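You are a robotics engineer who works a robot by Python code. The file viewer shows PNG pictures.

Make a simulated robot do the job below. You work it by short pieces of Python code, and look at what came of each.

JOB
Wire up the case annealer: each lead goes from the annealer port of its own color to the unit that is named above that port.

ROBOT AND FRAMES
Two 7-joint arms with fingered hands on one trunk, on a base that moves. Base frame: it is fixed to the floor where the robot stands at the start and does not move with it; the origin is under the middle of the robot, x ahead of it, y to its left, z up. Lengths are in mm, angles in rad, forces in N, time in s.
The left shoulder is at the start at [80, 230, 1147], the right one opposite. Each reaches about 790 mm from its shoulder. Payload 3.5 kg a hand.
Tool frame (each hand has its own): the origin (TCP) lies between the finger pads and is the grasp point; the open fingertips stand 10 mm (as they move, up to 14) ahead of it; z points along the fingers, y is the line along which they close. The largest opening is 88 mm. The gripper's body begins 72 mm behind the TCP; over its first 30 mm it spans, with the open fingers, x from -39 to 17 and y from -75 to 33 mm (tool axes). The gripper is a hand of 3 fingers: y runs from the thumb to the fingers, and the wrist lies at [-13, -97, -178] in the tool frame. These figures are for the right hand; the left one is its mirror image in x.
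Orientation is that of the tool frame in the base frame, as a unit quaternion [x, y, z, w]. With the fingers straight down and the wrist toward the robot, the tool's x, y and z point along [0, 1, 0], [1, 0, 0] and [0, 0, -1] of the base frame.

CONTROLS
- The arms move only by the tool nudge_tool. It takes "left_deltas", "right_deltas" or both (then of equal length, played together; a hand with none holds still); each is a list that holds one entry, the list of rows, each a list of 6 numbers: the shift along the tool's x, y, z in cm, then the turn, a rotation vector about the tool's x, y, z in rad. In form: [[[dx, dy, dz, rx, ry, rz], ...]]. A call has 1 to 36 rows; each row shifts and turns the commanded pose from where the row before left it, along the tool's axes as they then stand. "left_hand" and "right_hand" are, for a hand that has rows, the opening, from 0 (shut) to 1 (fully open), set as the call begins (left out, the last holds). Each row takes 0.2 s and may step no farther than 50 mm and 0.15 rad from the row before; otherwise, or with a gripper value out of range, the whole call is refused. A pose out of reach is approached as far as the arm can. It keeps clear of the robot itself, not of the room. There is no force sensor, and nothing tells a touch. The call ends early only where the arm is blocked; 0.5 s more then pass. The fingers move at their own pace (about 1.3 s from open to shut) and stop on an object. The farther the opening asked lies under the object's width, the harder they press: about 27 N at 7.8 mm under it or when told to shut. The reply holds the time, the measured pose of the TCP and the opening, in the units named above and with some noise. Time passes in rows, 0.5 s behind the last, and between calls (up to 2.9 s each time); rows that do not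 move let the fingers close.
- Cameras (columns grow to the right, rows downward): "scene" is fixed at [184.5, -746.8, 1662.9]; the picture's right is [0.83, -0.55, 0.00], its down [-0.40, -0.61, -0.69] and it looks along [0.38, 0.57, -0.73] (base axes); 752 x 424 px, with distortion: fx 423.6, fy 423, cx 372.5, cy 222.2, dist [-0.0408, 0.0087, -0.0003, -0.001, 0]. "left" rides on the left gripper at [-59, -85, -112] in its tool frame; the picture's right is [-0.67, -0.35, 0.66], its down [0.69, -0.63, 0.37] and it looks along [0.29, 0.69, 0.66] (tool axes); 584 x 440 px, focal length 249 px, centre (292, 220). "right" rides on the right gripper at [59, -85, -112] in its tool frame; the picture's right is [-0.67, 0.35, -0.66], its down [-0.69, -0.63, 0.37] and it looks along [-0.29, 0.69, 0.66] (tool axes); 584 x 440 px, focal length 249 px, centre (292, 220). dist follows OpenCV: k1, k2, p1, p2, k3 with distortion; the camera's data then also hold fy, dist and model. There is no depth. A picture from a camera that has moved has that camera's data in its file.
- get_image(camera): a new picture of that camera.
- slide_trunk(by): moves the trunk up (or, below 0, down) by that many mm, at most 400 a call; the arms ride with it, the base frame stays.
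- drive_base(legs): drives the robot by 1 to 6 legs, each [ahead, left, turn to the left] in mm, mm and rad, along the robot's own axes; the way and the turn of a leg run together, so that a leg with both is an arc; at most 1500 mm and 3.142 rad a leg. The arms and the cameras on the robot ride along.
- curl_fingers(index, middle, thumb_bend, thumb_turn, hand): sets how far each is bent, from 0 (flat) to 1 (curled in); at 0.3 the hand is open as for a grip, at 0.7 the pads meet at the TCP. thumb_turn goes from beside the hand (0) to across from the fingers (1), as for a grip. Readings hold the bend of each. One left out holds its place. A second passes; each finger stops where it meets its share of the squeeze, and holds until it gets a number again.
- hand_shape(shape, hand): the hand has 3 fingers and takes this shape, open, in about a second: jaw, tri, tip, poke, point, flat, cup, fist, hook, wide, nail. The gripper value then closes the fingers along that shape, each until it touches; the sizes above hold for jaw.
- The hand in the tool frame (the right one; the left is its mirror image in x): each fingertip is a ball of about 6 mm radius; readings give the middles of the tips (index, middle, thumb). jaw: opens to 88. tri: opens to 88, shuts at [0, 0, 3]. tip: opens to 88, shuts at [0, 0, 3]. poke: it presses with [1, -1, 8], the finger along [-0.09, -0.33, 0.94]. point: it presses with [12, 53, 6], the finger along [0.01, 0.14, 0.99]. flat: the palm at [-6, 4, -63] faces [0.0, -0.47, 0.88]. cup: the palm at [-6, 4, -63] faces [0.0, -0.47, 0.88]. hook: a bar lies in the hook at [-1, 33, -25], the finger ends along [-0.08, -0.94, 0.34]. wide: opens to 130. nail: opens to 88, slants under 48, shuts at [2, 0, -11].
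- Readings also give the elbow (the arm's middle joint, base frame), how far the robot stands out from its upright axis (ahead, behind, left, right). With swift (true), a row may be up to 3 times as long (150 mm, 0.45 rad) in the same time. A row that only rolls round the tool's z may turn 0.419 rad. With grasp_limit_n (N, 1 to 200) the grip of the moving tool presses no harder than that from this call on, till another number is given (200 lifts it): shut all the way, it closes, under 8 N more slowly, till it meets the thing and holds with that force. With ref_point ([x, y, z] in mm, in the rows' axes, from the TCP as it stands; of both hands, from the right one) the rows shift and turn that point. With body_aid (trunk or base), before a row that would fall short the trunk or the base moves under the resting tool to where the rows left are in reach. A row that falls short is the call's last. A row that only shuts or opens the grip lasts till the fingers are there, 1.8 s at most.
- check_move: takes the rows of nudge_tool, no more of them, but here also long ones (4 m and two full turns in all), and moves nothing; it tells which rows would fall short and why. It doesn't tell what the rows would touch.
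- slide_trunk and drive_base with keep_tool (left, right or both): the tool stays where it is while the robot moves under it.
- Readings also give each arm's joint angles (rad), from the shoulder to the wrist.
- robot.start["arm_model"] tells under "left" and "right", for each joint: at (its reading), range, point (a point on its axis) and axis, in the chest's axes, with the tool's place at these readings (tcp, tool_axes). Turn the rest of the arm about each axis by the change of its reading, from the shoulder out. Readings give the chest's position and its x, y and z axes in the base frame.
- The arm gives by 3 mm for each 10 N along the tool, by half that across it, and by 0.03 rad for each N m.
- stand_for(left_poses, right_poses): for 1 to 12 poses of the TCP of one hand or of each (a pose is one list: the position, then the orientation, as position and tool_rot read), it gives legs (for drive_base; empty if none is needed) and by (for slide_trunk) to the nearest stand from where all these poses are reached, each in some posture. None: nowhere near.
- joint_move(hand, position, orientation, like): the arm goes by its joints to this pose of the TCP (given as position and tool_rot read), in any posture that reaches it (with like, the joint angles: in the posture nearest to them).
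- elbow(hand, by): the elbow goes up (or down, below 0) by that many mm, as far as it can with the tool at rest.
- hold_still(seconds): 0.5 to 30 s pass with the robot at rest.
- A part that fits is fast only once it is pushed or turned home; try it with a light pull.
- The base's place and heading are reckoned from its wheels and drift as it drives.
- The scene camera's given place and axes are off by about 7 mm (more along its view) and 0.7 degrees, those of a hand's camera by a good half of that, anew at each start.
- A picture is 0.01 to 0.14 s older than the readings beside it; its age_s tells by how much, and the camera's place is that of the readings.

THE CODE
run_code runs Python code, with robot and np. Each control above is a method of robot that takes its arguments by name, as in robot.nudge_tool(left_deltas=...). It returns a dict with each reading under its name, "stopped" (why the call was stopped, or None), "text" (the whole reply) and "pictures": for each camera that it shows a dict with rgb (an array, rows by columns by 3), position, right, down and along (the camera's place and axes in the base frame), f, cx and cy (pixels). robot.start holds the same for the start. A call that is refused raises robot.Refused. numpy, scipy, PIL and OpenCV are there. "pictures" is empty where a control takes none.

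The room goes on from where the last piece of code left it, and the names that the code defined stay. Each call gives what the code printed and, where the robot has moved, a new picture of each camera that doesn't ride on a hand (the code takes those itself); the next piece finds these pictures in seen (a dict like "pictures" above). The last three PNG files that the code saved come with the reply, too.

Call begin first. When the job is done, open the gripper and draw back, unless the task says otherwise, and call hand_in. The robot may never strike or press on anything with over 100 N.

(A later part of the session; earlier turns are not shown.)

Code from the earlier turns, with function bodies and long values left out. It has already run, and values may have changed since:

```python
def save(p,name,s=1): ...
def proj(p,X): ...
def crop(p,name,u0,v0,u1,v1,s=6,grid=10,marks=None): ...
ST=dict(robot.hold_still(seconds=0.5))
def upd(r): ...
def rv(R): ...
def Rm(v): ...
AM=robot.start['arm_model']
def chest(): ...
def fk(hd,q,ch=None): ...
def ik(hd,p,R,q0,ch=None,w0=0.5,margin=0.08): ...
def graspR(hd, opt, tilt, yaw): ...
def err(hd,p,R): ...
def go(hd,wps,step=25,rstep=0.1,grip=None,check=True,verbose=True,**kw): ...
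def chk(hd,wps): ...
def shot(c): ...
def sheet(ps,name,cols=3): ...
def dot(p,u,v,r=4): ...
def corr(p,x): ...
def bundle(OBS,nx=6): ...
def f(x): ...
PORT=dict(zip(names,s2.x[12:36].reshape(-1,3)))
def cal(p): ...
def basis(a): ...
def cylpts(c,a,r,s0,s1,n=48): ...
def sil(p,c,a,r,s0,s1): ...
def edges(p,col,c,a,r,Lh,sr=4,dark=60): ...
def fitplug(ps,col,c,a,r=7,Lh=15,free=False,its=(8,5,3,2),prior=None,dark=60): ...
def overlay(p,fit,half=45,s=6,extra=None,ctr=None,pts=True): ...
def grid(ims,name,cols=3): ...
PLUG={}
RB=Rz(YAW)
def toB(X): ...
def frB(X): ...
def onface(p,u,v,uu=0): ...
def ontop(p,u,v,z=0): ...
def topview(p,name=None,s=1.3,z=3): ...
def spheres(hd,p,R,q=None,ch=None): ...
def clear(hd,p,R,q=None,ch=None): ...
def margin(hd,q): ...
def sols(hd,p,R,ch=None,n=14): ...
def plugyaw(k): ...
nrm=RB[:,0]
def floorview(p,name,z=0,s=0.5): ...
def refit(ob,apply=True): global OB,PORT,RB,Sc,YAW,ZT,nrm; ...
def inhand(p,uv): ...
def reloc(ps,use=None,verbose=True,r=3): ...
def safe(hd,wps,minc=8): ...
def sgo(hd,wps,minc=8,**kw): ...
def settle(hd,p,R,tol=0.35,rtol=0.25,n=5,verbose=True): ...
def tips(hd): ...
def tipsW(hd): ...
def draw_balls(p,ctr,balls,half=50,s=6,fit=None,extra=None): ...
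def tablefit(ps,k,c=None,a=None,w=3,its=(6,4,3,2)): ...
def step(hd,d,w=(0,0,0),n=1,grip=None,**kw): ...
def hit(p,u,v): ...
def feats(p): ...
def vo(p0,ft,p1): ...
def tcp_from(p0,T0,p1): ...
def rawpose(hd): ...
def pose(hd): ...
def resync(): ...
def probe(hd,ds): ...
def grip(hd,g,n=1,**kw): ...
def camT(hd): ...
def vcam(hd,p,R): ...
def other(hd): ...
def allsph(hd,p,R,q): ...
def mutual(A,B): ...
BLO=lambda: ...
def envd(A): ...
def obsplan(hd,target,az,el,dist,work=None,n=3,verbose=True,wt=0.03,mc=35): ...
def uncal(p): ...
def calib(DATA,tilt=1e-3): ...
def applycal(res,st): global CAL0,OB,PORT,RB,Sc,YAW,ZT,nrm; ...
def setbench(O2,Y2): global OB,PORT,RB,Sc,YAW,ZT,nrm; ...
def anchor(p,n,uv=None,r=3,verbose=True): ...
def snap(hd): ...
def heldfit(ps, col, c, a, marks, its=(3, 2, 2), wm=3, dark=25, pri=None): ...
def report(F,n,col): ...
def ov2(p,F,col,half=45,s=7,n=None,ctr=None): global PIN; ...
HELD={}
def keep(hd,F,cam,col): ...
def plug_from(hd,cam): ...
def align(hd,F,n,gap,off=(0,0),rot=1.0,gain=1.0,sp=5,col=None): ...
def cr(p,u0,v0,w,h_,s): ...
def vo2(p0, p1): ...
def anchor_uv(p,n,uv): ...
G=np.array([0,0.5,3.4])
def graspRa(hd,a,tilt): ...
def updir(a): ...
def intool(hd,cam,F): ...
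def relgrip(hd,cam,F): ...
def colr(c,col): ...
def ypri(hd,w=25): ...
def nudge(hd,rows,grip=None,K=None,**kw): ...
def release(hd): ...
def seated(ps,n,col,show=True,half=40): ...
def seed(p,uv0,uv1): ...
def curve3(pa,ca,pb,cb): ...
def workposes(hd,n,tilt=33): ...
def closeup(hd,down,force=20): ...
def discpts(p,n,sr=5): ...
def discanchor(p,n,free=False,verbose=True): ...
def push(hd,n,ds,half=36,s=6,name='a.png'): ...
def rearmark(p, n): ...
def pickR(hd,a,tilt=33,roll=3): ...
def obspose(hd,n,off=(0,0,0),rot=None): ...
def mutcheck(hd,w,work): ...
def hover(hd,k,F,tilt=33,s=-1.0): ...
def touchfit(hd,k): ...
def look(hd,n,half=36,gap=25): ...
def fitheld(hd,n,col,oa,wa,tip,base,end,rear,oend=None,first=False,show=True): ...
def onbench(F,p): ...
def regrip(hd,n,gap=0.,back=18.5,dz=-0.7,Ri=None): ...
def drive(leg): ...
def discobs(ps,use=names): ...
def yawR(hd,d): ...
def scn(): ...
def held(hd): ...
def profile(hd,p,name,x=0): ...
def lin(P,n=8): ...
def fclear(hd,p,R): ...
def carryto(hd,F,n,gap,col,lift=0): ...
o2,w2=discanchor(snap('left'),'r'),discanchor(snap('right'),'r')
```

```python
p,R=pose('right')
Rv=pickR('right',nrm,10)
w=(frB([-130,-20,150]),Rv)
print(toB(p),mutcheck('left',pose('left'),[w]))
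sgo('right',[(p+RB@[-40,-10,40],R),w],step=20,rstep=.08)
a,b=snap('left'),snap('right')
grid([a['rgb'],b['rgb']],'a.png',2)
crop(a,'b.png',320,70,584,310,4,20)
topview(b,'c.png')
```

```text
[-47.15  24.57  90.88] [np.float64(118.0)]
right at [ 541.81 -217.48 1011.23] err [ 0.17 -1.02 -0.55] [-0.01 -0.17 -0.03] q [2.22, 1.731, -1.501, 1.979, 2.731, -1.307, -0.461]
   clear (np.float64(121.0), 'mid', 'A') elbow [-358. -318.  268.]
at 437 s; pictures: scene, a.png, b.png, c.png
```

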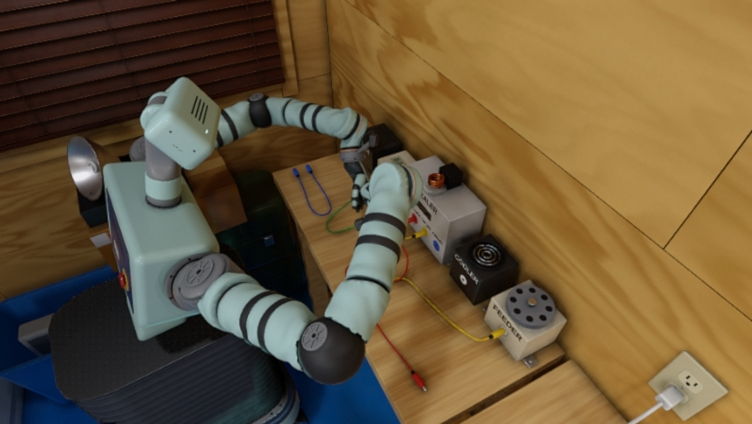

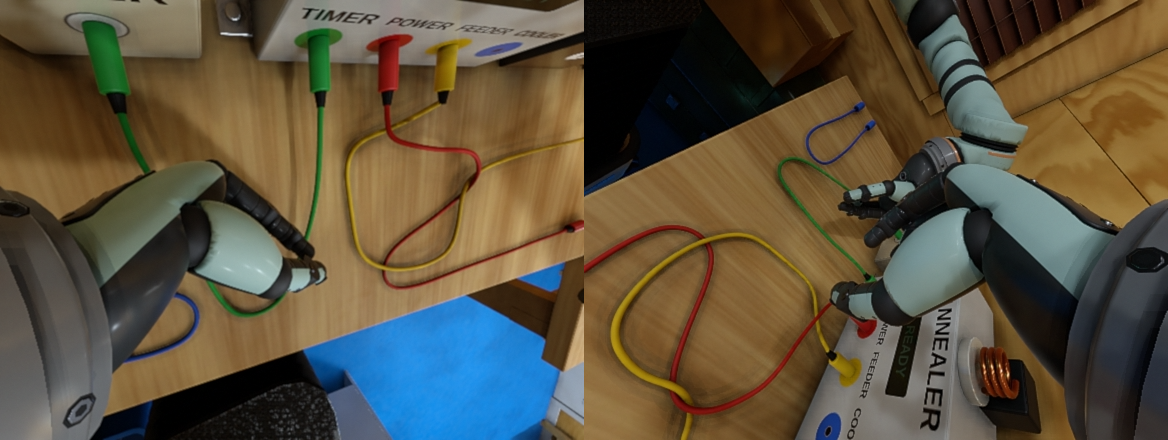

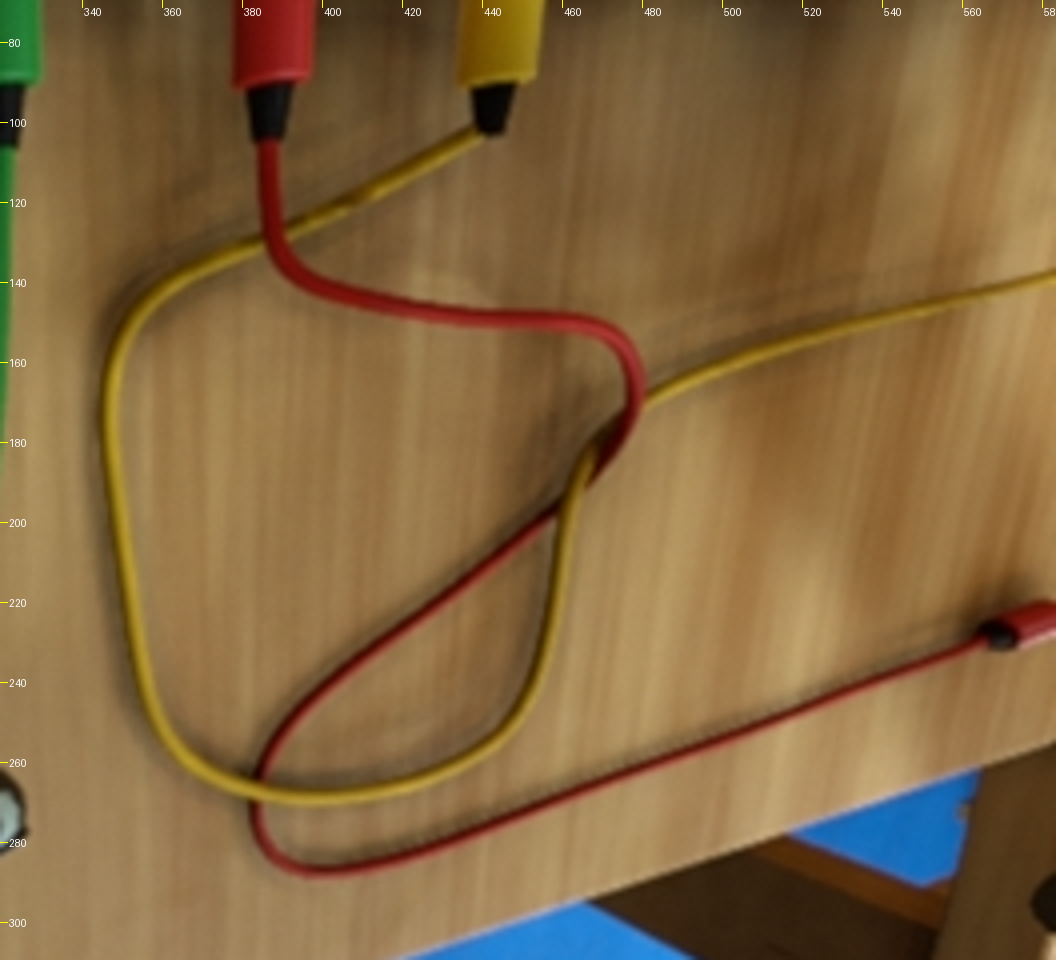

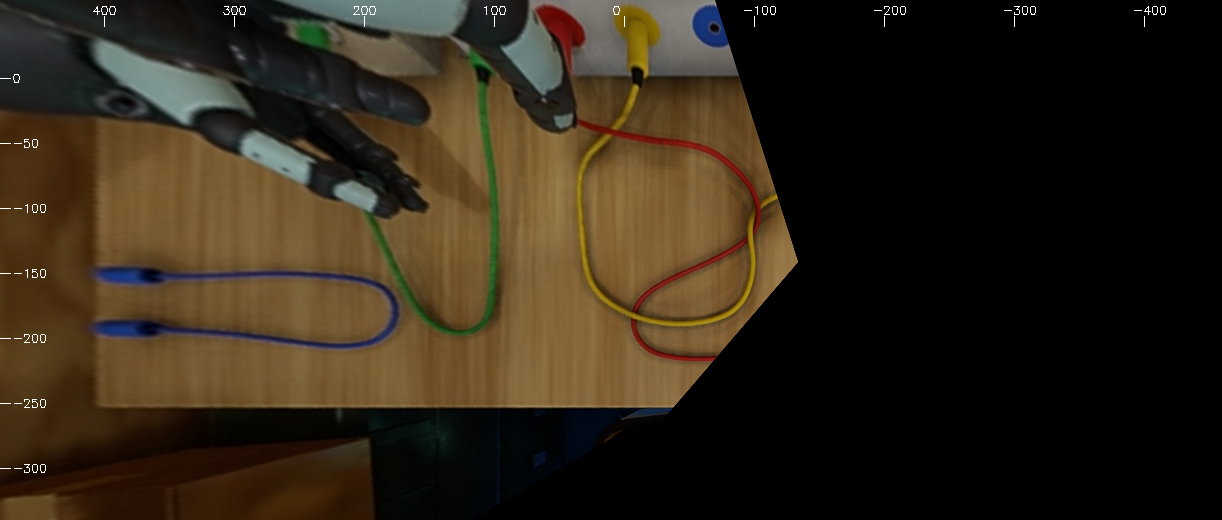

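```python
print(robot.start['chest position'],robot.start['chest axes'],robot.start['trunk travel left (down, up)'])
c_now,C_now=chest();c_up=np.array(robot.start['chest position'],float);C_up=np.array(robot.start['chest axes']).T
bx,by_=ST['robot x, y, heading'][:2];c_up=c_up+[bx,by_,0]
def chs(dx,dy,f):return c_now+(c_up-c_now)*f+[dx,dy,0],Rm(rv(C_up@C_now.T)*f)@C_now
def margin(hd,wps,ch,q=None):
    rg=np.array(AM[hd]['range']);q=np.array(ST[hd+'_joint angles']) if q is None else q;out=[]
    for p,R in wps:
        q,e=ik(hd,p,R,q,ch,w0=.3,margin=.02);m=np.minimum(q-rg[:,0],rg[:,1]-q);out.append((round(e,1),int(m.argmin())+1,round(m.min(),2)))
    return out,q
r1=PLUG['r1'];Rg=pickR('right',r1['a'])
path=[(r1['c']-Rg@G+[0,0,45],Rg),(r1['c']-Rg@G,Rg),(r1['c']-Rg@G+[0,0,45],Rg)]+[(frB([u,v,z]),yawR('right',y)) for u,v,z,y in[(-170,-250,60,-60),(-150,-130,70,-30),(-130,0,80,0),(-120,150,80,0),(-100,270,70,0)]]+workposes('right','P')[::-1]
for dx,dy,f in[(0,0,0),(0,0,.5),(0,0,1),(0,100,0),(0,100,1),(0,150,.5),(-60,100,0)]:
    o,q=margin('right',path,chs(dx,dy,f));print(dx,dy,f,[tuple(map(float,x)) for x in o],q)
    w=obspose('left','P',(0,8,10));o,q=margin('left',[w],chs(dx,dy,f));print('      left obs',o,q,clear('left',*w,q,chs(dx,dy,f)),toB(fk('left',q,chs(dx,dy,f))[2][3]).round())
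```

```text
[25.1, -0.7, 1122.4] [[0.9849, 0.0002, -0.1734], [0.0, 1.0, 0.0012], [0.1734, -0.0011, 0.9849]] [-200.0, 255.0]
0 0 0 [(0.0, 2.0, 0.03), (0.0, 2.0, 0.03), (0.0, 2.0, 0.03), (0.0, 4.0, 0.03), (0.0, 4.0, 0.02), (0.0, 4.0, 0.15), (0.0, 4.0, 0.25), (0.0, 4.0, 0.56), (0.0, 1.0, 0.67), (0.0, 1.0, 0.73)] [ 2.23  0.62 -1.73  1.47  1.62 -0.65  0.08]
      left obs [(np.float64(0.0), 5, np.float64(0.02))] [ 1.43  1.12 -0.71  1.4   2.84 -2.16  2.05] (np.float64(45.2), 'idx', 'table') [-333.  625.  127.]
0 0 0.5 [(0.0, 4.0, 0.12), (0.0, 4.0, 0.14), (0.0, 4.0, 0.12), (0.0, 4.0, 0.07), (0.0, 4.0, 0.06), (0.0, 4.0, 0.2), (0.0, 4.0, 0.31), (0.0, 4.0, 0.64), (0.0, 2.0, 0.96), (0.0, 2.0, 0.93)] [ 1.92  0.52 -1.56  1.34  1.48 -0.7  -0.  ]
      left obs [(np.float64(0.0), 5, np.float64(0.04))] [ 1.48  1.1  -1.11  1.26  2.82 -1.88  1.68] (np.float64(45.2), 'idx', 'table') [-348.  613.  203.]
0 0 1 [(0.0, 4.0, 0.22), (0.0, 3.0, 0.22), (0.0, 4.0, 0.21), (0.0, 4.0, 0.17), (0.0, 4.0, 0.16), (0.0, 3.0, 0.17), (0.0, 4.0, 0.43), (0.0, 3.0, 0.62), (0.0, 3.0, 0.39), (0.0, 3.0, 0.07)] [ 2.2   0.14 -2.5   1.13  1.06  0.15  0.76]
      left obs [(np.float64(0.0), 5, np.float64(0.12))] [ 1.36  0.94 -1.12  1.05  2.74 -1.88  1.54] (np.float64(45.2), 'idx', 'table') [-353.  584.  230.]
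0 100 0 [(0.0, 2.0, 0.02), (0.0, 2.0, 0.02), (0.0, 2.0, 0.02), (0.0, 2.0, 0.02), (0.0, 2.0, 0.14), (0.0, 4.0, 0.31), (0.0, 4.0, 0.21), (0.0, 4.0, 0.38), (0.0, 4.0, 0.67), (0.0, 1.0, 0.76)] [ 2.21  0.91 -1.77  1.7   1.63 -0.58 -0.05]
      left obs [(np.float64(0.0), 5, np.float64(0.09))] [ 1.7   1.04 -1.09  1.45  2.77 -1.76  1.93] (np.float64(19.7), 'elbow', 'lwall') [-311.  690.  167.]
0 100 1 [(0.0, 3.0, 0.2), (0.0, 3.0, 0.02), (0.0, 3.0, 0.26), (0.0, 3.0, 0.38), (0.0, 3.0, 0.36), (0.0, 5.0, 0.39), (0.0, 4.0, 0.39), (0.0, 4.0, 0.59), (0.0, 4.0, 0.93), (0.0, 2.0, 1.09)] [ 1.61  0.69 -1.47  1.4   1.45 -0.63 -0.26]
      left obs [(np.float64(0.0), 5, np.float64(0.23))] [ 1.41  0.78 -1.14  1.1   2.63 -1.72  1.65] (np.float64(45.2), 'idx', 'table') [-337.  643.  225.]
0 150 0.5 [(0.0, 2.0, 0.2), (0.0, 2.0, 0.24), (0.0, 2.0, 0.2), (0.0, 2.0, 0.17), (0.0, 2.0, 0.22), (0.0, 3.0, 0.24), (0.0, 3.0, 0.02), (0.0, 3.0, 0.02), (0.0, 3.0, 0.13), (0.0, 3.0, 0.25)] [ 2.32  0.78 -2.31  1.63  2.46 -0.05 -1.  ]
      left obs [(np.float64(0.0), 5, np.float64(0.23))] [ 1.58  0.82 -1.13  1.29  2.64 -1.67  1.84] (np.float64(17.1), 'elbow', 'lwall') [-312.  693.  195.]
-60 100 0 [(0.0, 2.0, 0.23), (0.0, 2.0, 0.25), (0.0, 2.0, 0.23), (0.0, 2.0, 0.23), (0.0, 2.0, 0.36), (0.0, 5.0, 0.39), (0.0, 4.0, 0.45), (0.0, 1.0, 0.5), (0.0, 3.0, 0.62), (0.0, 3.0, 0.75)] [ 2.19  0.79 -1.82  1.38  2.02 -0.54 -0.49]
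      left obs [(np.float64(0.0), 5, np.float64(0.04))] [ 1.76  0.86 -1.11  1.05  2.83 -1.95  1.86] (np.float64(45.2), 'idx', 'table') [-338.  636.  166.]
at 437 s; pictures: none, as the robot has not moved
```

```python
upd(robot.slide_trunk(by=90));upd(robot.hold_still(seconds=1));resync()
print(ST['chest position'],[toB(pose(h)[0]).round() for h in('left','right')],ST['left_joint angles'],ST['right_joint angles'])
w=obspose('left','P',(0,8,10))
print(mutcheck('left',w,workposes('right','P')))
print(chk('left',[(w[0]+[-20,0,70],w[1]),w])['text'][:400])
print(chk('right',[(frB([-150,-200,150]),yawR('right',-45))]+path)['text'][:600])
```

```text
[88.0, 8.8, 1112.0] [array([-122.,  102.,  158.]), array([-130.,  -18.,  241.])] [1.688, 0.482, -1.108, 1.138, 2.546, -1.62, 2.04] [1.484, 1.497, -0.829, 1.827, 2.604, -1.478, -0.332]
[np.float64(61.0), np.float64(38.0)]
every row is in reach
left fingertips at the last pose, as now bent (base frame): [[600.0, 192.0, 921.0], [618.0, 227.0, 940.0], [593.0, 193.0, 934.0]]
right hand would fall short: row 35, 36 (row 35: the arm would meet the other arm; short by 21.0 mm and 0.017 rad; the last pose is in reach with the trunk moved by 50.0 mm; with body_aid the robot looks for a place from which the rows are in reach)
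right fingertips at the last pose, as now bent (base frame): [[698.0, 126.0, 900.0], [678.0, 103.0, 940.0], [692.0, 83.0, 901.0]]
at 440 s; pictures: scene
```

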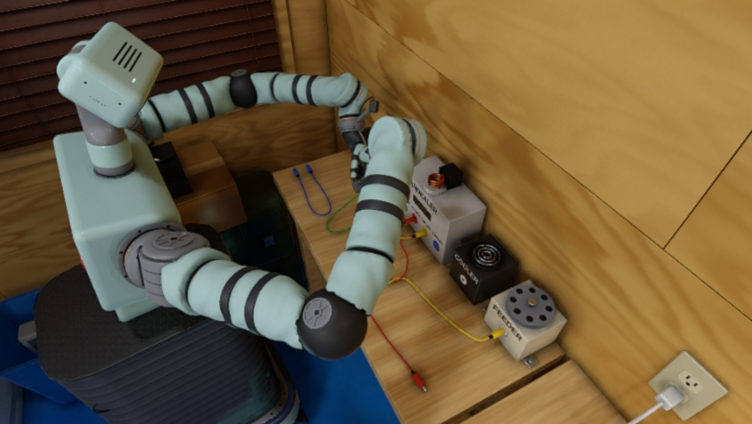

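```python
sgo('left',[(w[0]+[-20,0,70],w[1]),w],step=25)
print(chk('right',[(frB([-150,-200,150]),yawR('right',-45))]+path)['text'][:600])
a=snap('left');a2=discanchor(a,'P')
save(a,'a.png') if False else grid([a['rgb'],snap('right')['rgb']],'a.png',2)
q=proj(a2,PORT['P']).astype(int);crop(a2,'b.png',q[0]-50,max(q[1]-40,0),q[0]+50,q[1]+60,9,5,proj(a2,PORT['P']))
```

```text
left at [597.82 194.01 927.31] err [-0.72  0.62  0.77] [ 0.07 -0.14  0.16] q [1.339, 0.96, -1.035, 1.119, 2.723, -1.915, 1.616]
   clear (np.float64(44.2), 'idx', 'table') elbow [-349.  592.  214.]
every row is in reach
right fingertips at the last pose, as now bent (base frame): [[698.0, 126.0, 900.0], [678.0, 103.0, 940.0], [692.0, 83.0, 901.0]]
disc left P 90 res 0.18 shift [-1.23 -0.99  0.36] hole px [387.59  46.39] r 11.4
at 443 s; pictures: scene, a.png, b.png
```

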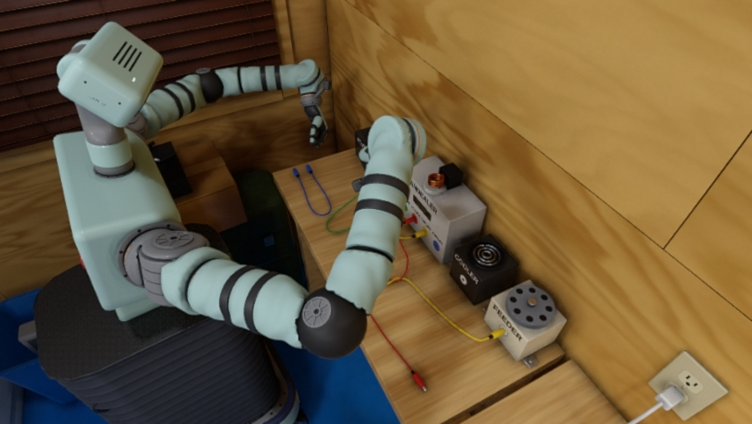

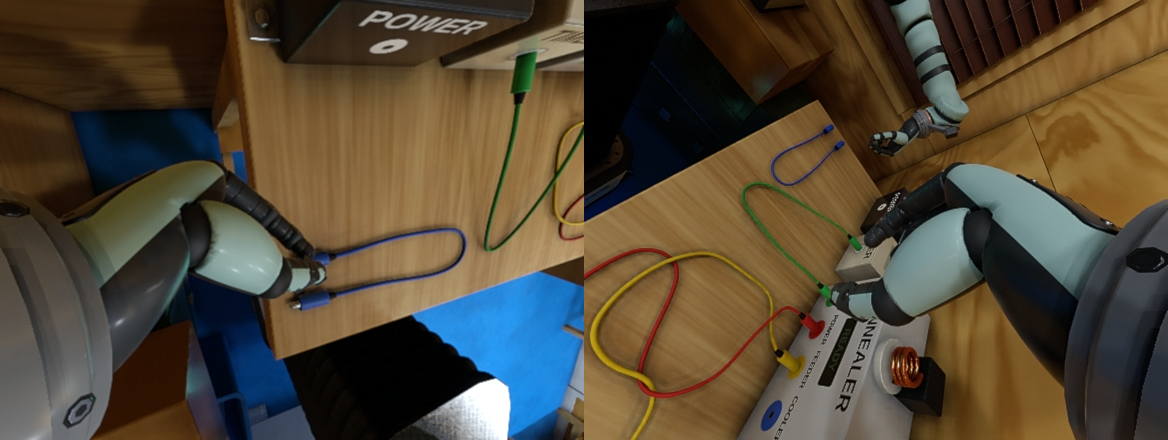

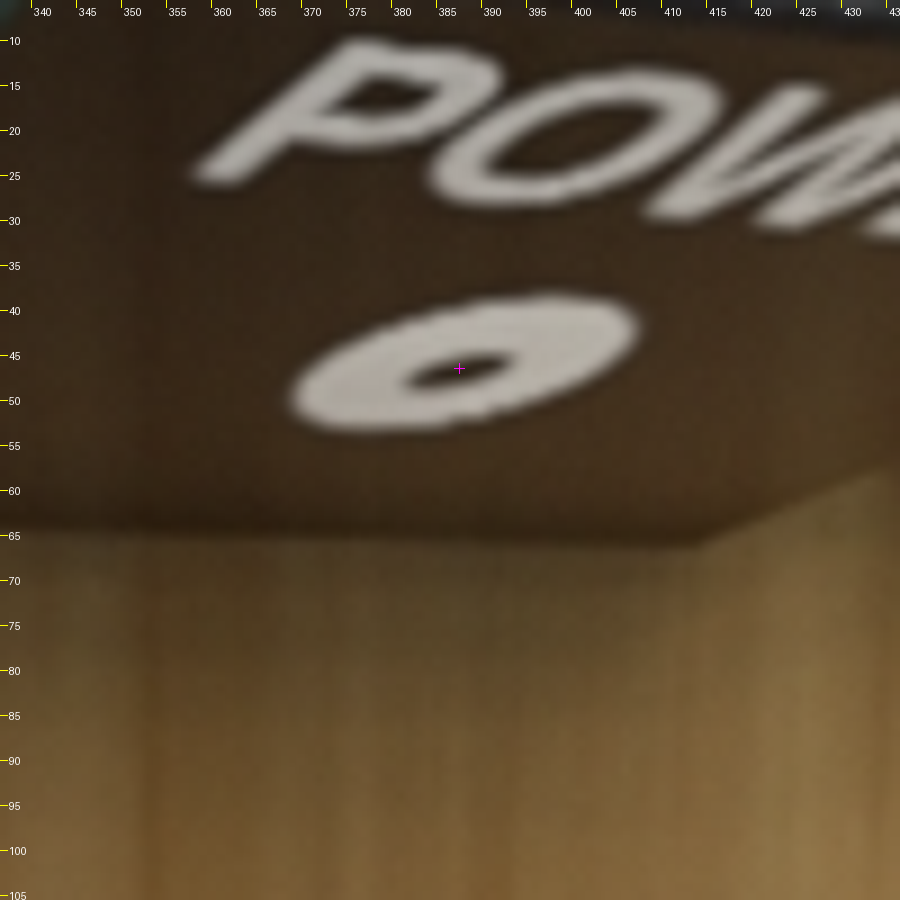

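```python
sgo('right',[(frB([-150,-200,150]),yawR('right',-45)),path[0]],grip=24/88)
r=snap('right');F=onbench(tablefit([r],'r1'),r);print(toB(F['c']),F['a']@RB,F['n'],F['res'])
grid([ov2(r,F,'r',45,8,None,F['c'])],'a.png',1);grid([r['rgb']],'b.png',1)
```

```text
right at [ 442.95 -512.48  915.3 ] err [ 0.83 -1.17 -0.6 ] [-0.15 -0.06 -0.08] q [0.993, 2.159, -1.346, 2.356, 0.737, -0.981, 1.374]
   clear (np.float64(69.4), 'idx', 'table') elbow [-519. -347.  381.]
[-192.11 -326.1     6.2 ] [ 0.1 -1.   0. ] [86] 0.056033144941864066
at 447 s; pictures: scene, a.png, b.png
```

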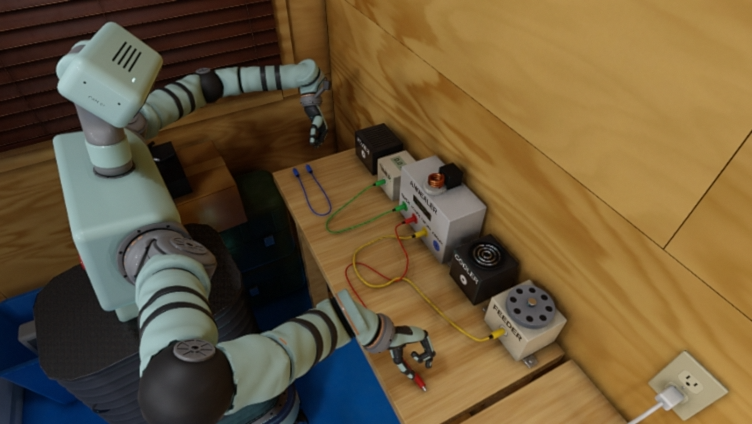

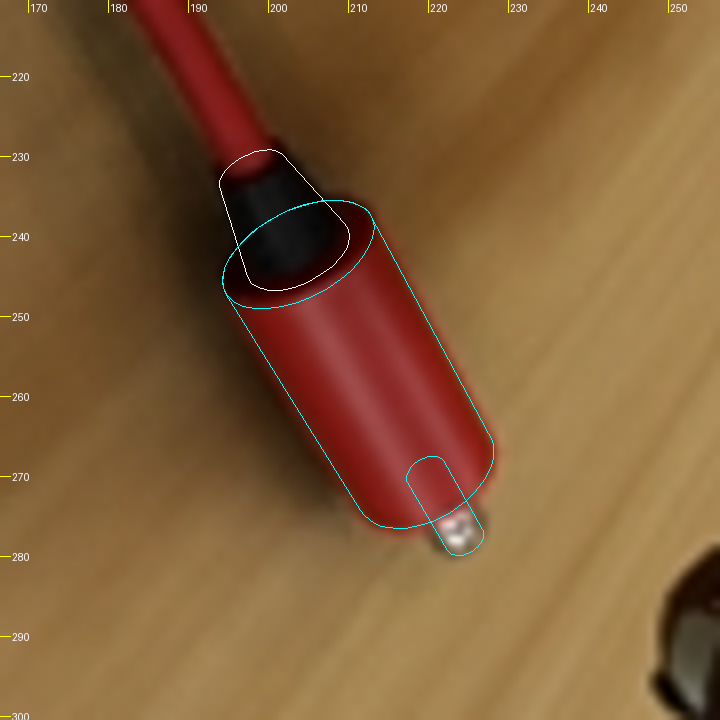

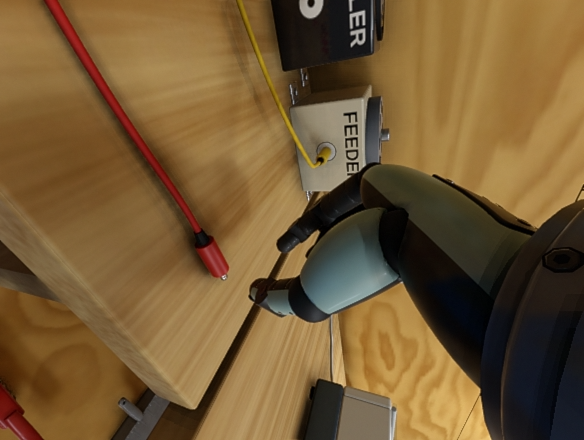

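```python
HELD.pop('right',None)
F2=hover('right','r1',F,s=-2.5)
print(toB(tipsW('right')))
```

```text
right at [ 444.56 -511.83  874.37] err [0.07 0.72 0.33] [-0.05 -0.03  0.05] q [0.941, 2.056, -1.408, 2.311, 0.574, -1.005, 1.501]
[-194.   -326.44    6.29] [ 0.1  -0.99  0.  ] [49] 0.09
plug in tool [ 2.3  -1.24  7.03] [-0.84  0.01  0.54] | pinch rel plug: along 0.4 side 0.3 above 4.5 each [3.3 5.7]
[[ -0.2  16.8   4.7]
 [ -6.9  -2.6 -39.8]
 [ -0.7 -18.6   2.2]]
[[-176.   -323.63   10.73]
 [-199.19 -307.2    50.66]
 [-211.4  -326.11   11.27]]
at 449 s; pictures: scene, a.png
```

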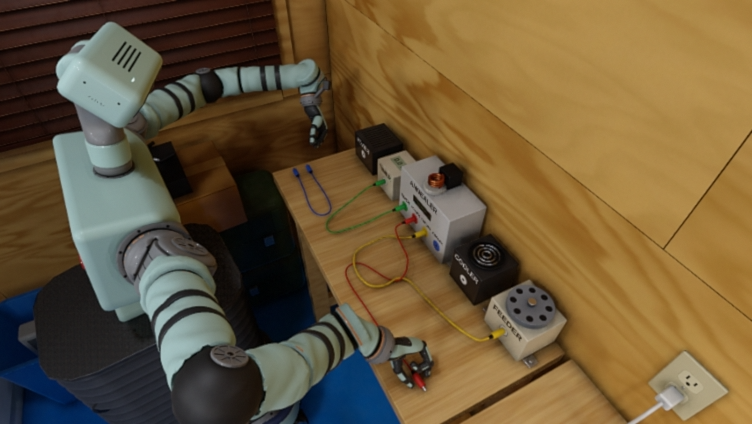

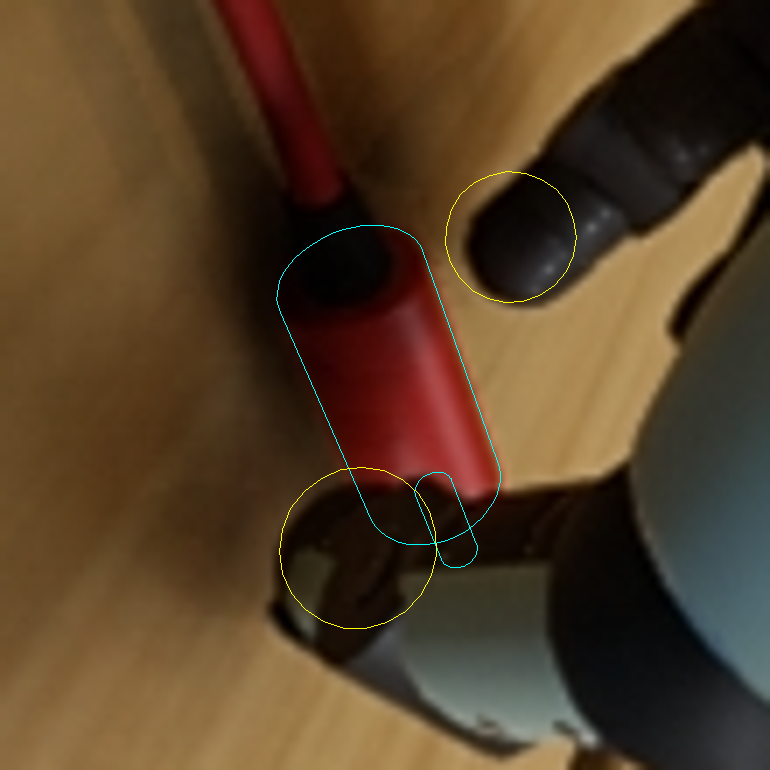

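```python
step('right',-2*F2['a'],n=1,K=0)
c=closeup('right',7.0,force=7)
print(toB(tipsW('right')))
crop(c,'c.png',235,220,325,330,9,5)
```

```text
lag z -3.0351718048596013
width 3.3 tips [[1.0, 9.2, 3.7], [-7.0, -3.4, -40.3], [-2.2, -12.2, 3.5]]
0.9 [ -0.4   9.2   3.5  -1.5 -10.4   3.1]
4.2 [  1.7   7.9   4.   -0.5 -12.8   3.3]
[[-185.22 -320.53   16.82]
 [-200.12 -301.45   62.8 ]
 [-205.75 -323.99   17.53]]
at 454 s; pictures: scene, a.png, c.png
```

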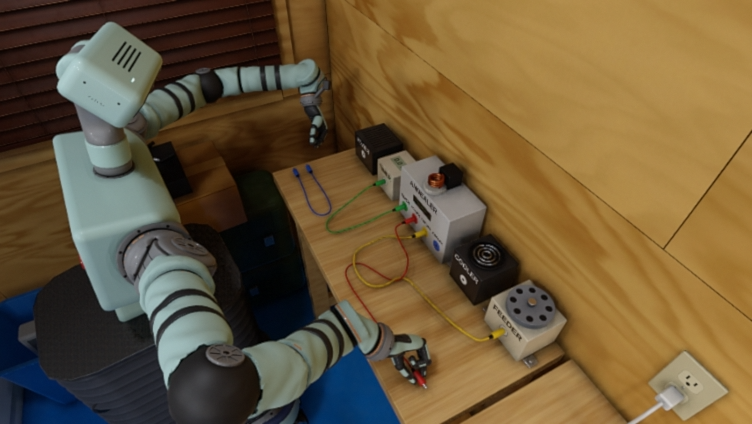

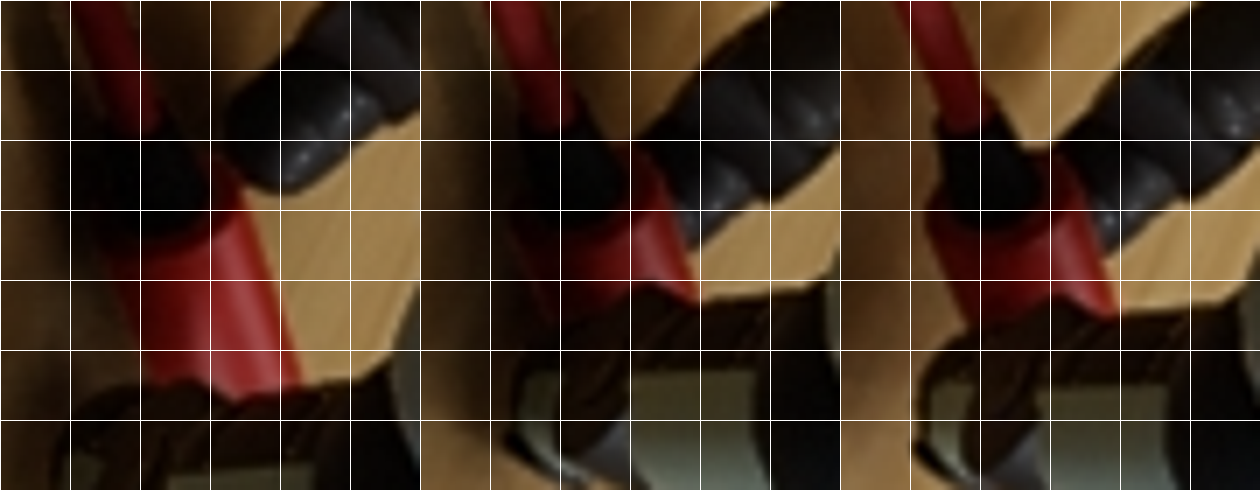

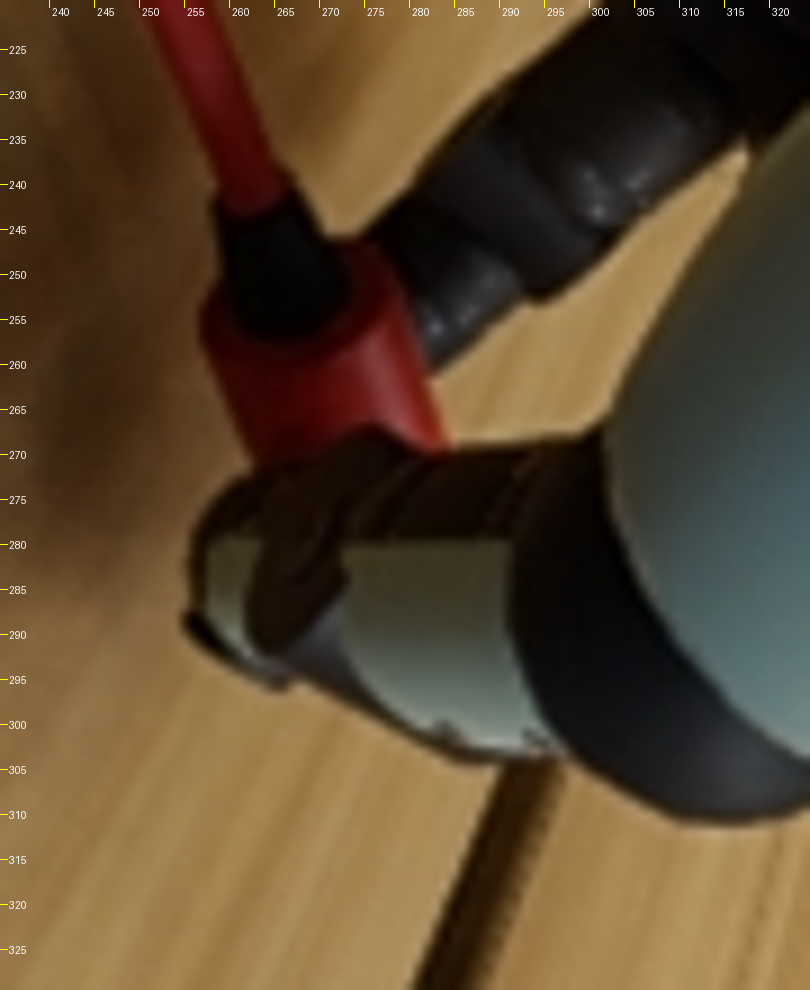

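```python
def owncrop(hd,p):
    u0=235 if hd=='right' else 269;return cr(p,u0,225,80,80,5)
ims=[owncrop('right',c)]
p,R=pose('right')
sgo('right',[(p+[0,0,35],R),(frB([-160,-260,80]),yawR('right',-60))],step=14,rstep=.07);ims.append(owncrop('right',snap('right')));print(held('right'),ST['right_grip_width'])
if held('right'):
    sgo('right',[(frB([-140,-130,95]),yawR('right',-30)),(frB([-130,20,100]),yawR('right',0))],step=16,rstep=.07);r=snap('right');ims.append(owncrop('right',r));print(held('right'),ST['right_grip_width'])
grid(ims,'a.png',3);grid([snap('left')['rgb'],r['rgb']],'b.png',2)
```

```text
right at [ 484.63 -453.43  940.21] err [ 0.04 -0.05  0.47] [ 0.06 -0.1   0.18] q [1.042, 2.155, -1.271, 2.347, 0.75, -0.648, 0.913]
   clear (np.float64(94.2), 'idx', 'table') elbow [-515. -348.  380.]
True 3.0
right at [ 546.76 -178.25  959.43] err [-0.2  -0.52  1.25] [ 0.01 -0.   -0.1 ] q [1.246, 1.55, -1.059, 2.26, 1.56, -0.668, -0.311]
   clear (np.float64(113.5), 'idx', 'table') elbow [-364. -330.  287.]
True 2.9
at 461 s; pictures: scene, a.png, b.png
```

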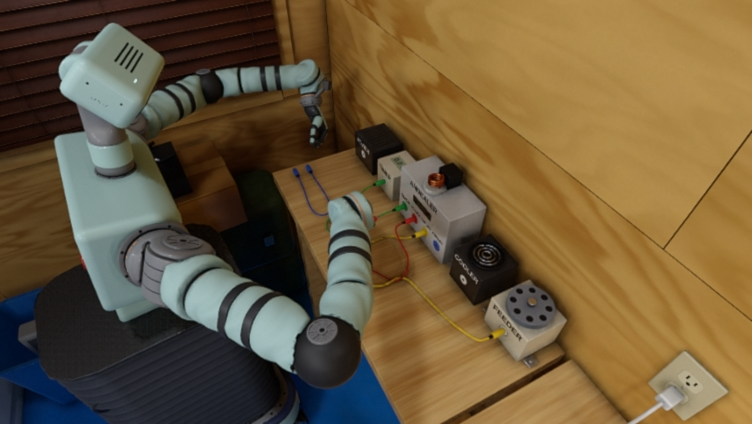

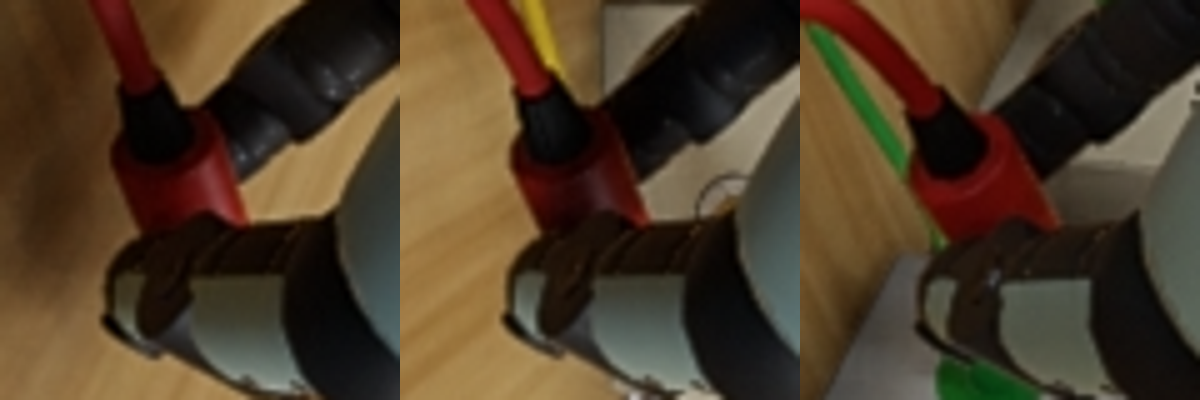

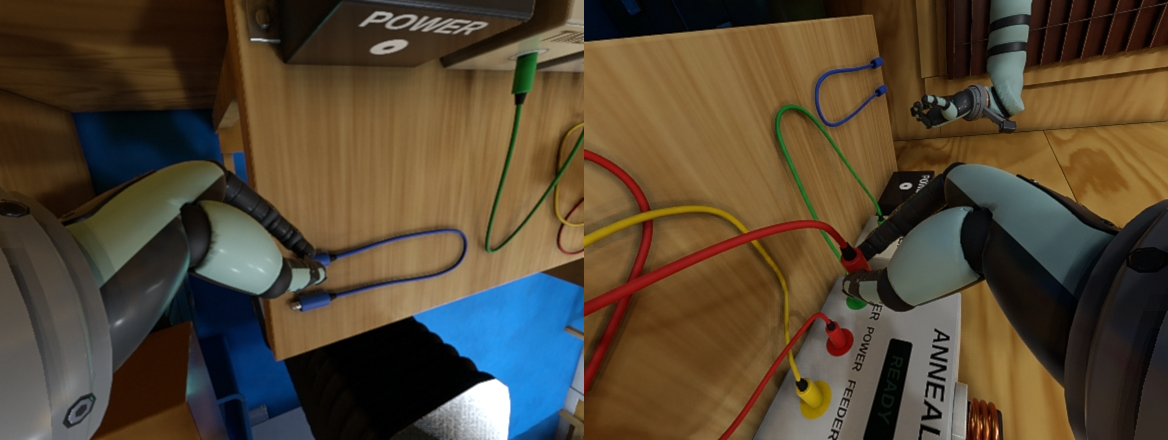

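```python
sgo('right',[(frB([-115,200,85]),yawR('right',0))],step=16,rstep=.07);r=snap('right');ims=[owncrop('right',r)];print(held('right'),ST['right_grip_width'])
grid(ims,'a.png',1);grid([snap('left')['rgb'],r['rgb']],'b.png',2)
```

```text
right at [582.16  -0.49 945.63] err [-0.07 -1.18  0.05] [ 0.01 -0.   -0.1 ] q [1.436, 0.902, -1.136, 2.039, 1.213, -1.054, 0.253]
   clear (np.float64(99.7), 'idx', 'table') elbow [-245. -190.  229.]
True 1.4
at 465 s; pictures: scene, a.png, b.png
```

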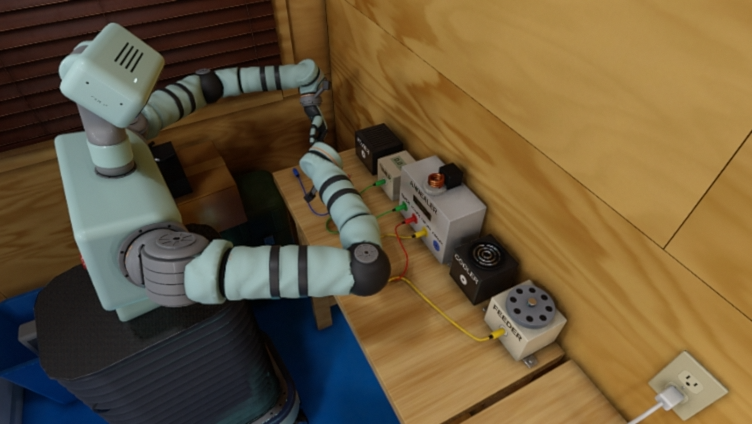

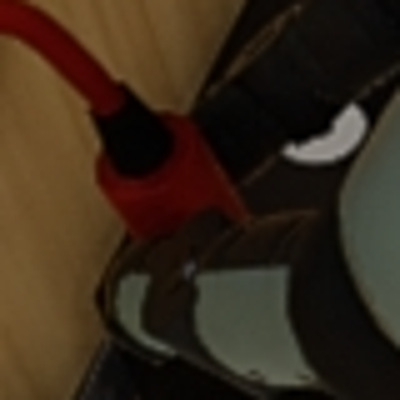

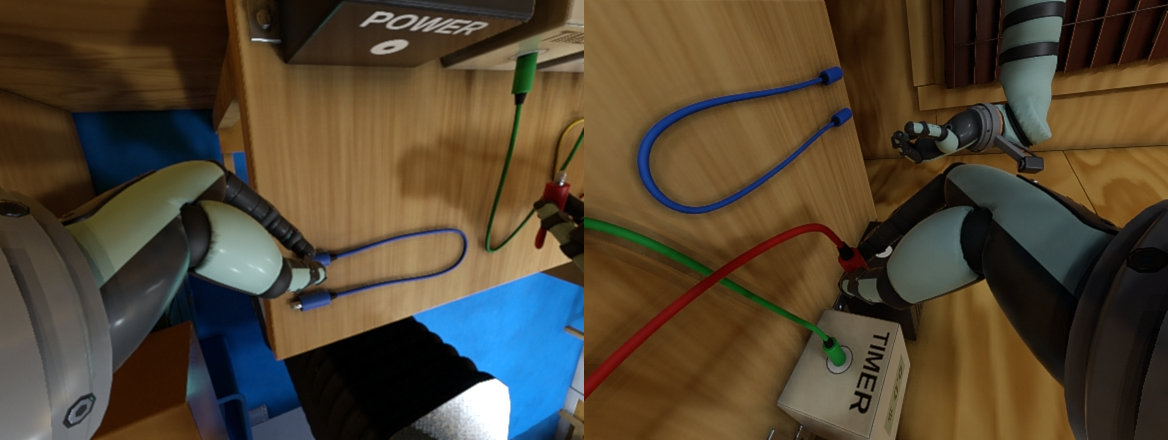

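```python
Rl=yawR('right',0)
sgo('right',[(frB([-105,260,45]),Rl),(frB([-92,318,20]),Rl),(frB([-92,322,10.5]),Rl)],step=16,rstep=.07)
r=snap('right');l=snap('left');print(held('right'),ST['right_grip_width'],toB(tipsW('right')))
grid([owncrop('right',r)],'a.png',1);grid([l['rgb'],r['rgb']],'b.png',2);crop(l,'c.png',320,100,460,240,6,10)
```

```text
right at [620.05 116.   871.07] err [-1.13  0.89  0.11] [ 0.08  0.08 -0.08] q [1.424, 0.457, -1.22, 1.581, 1.004, -0.979, 0.218]
   clear (np.float64(25.1), 'idx', 'table') elbow [-231.  -67.  174.]
True 1.4 [[ -90.03  329.35    6.52]
 [-110.2   316.02   51.35]
 [ -87.    309.43    8.42]]
at 468 s; pictures: scene, a.png, b.png, c.png
```

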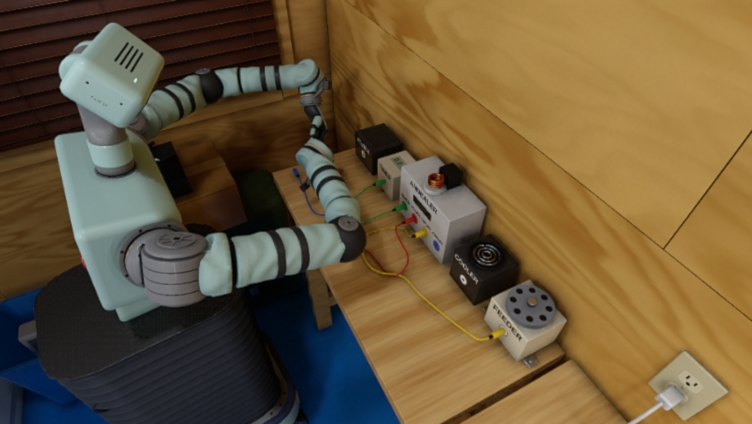

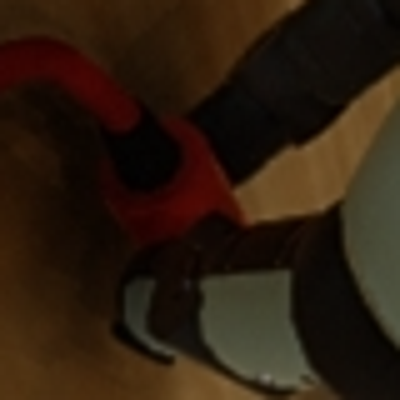

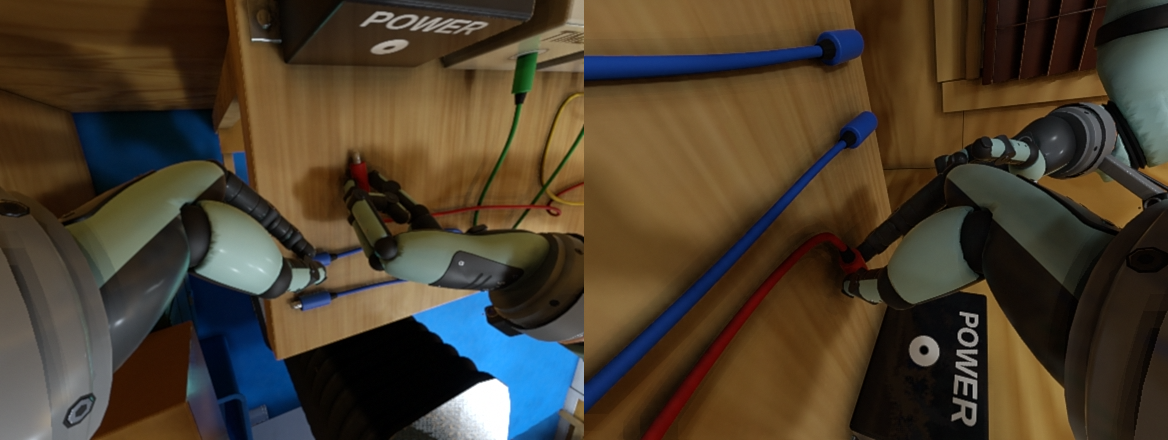

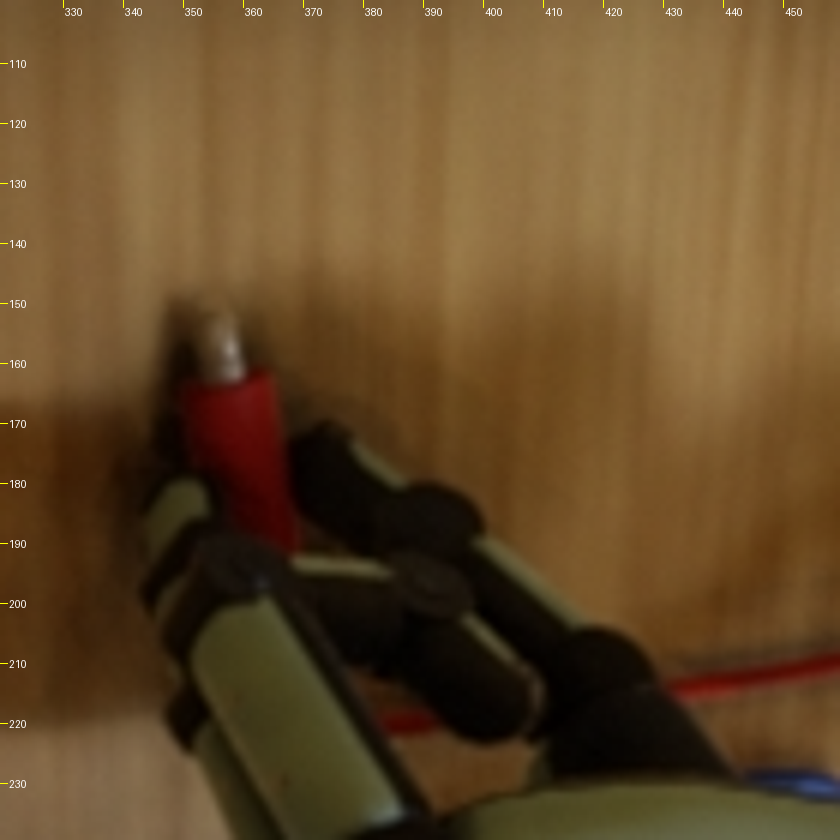

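```python
grip('right',26/88,n=3);step('right',[0,0,30],n=3,K=0.8)
r=snap('right');l=snap('left')
l2,r2=discanchor(l,'P'),discanchor(r,'P')
grid([l['rgb'],r['rgb']],'b.png',2);crop(l,'a.png',320,120,420,220,8,10);crop(r,'c.png',180,200,300,320,7,10)
```

```text
width 25.2 tips [[0.0, 19.4, 3.7], [-6.9, -3.2, -40.1], [-1.2, -20.3, 2.4]]
disc left P 90 res 0.24 shift [-0.98 -0.76  0.27] hole px [389.    46.94] r 11.4
disc right P 90 res 0.22 shift [-0.22 -0.31 -1.14] hole px [301.94 340.46] r 11.4
at 471 s; pictures: scene, b.png, a.png, c.png
```

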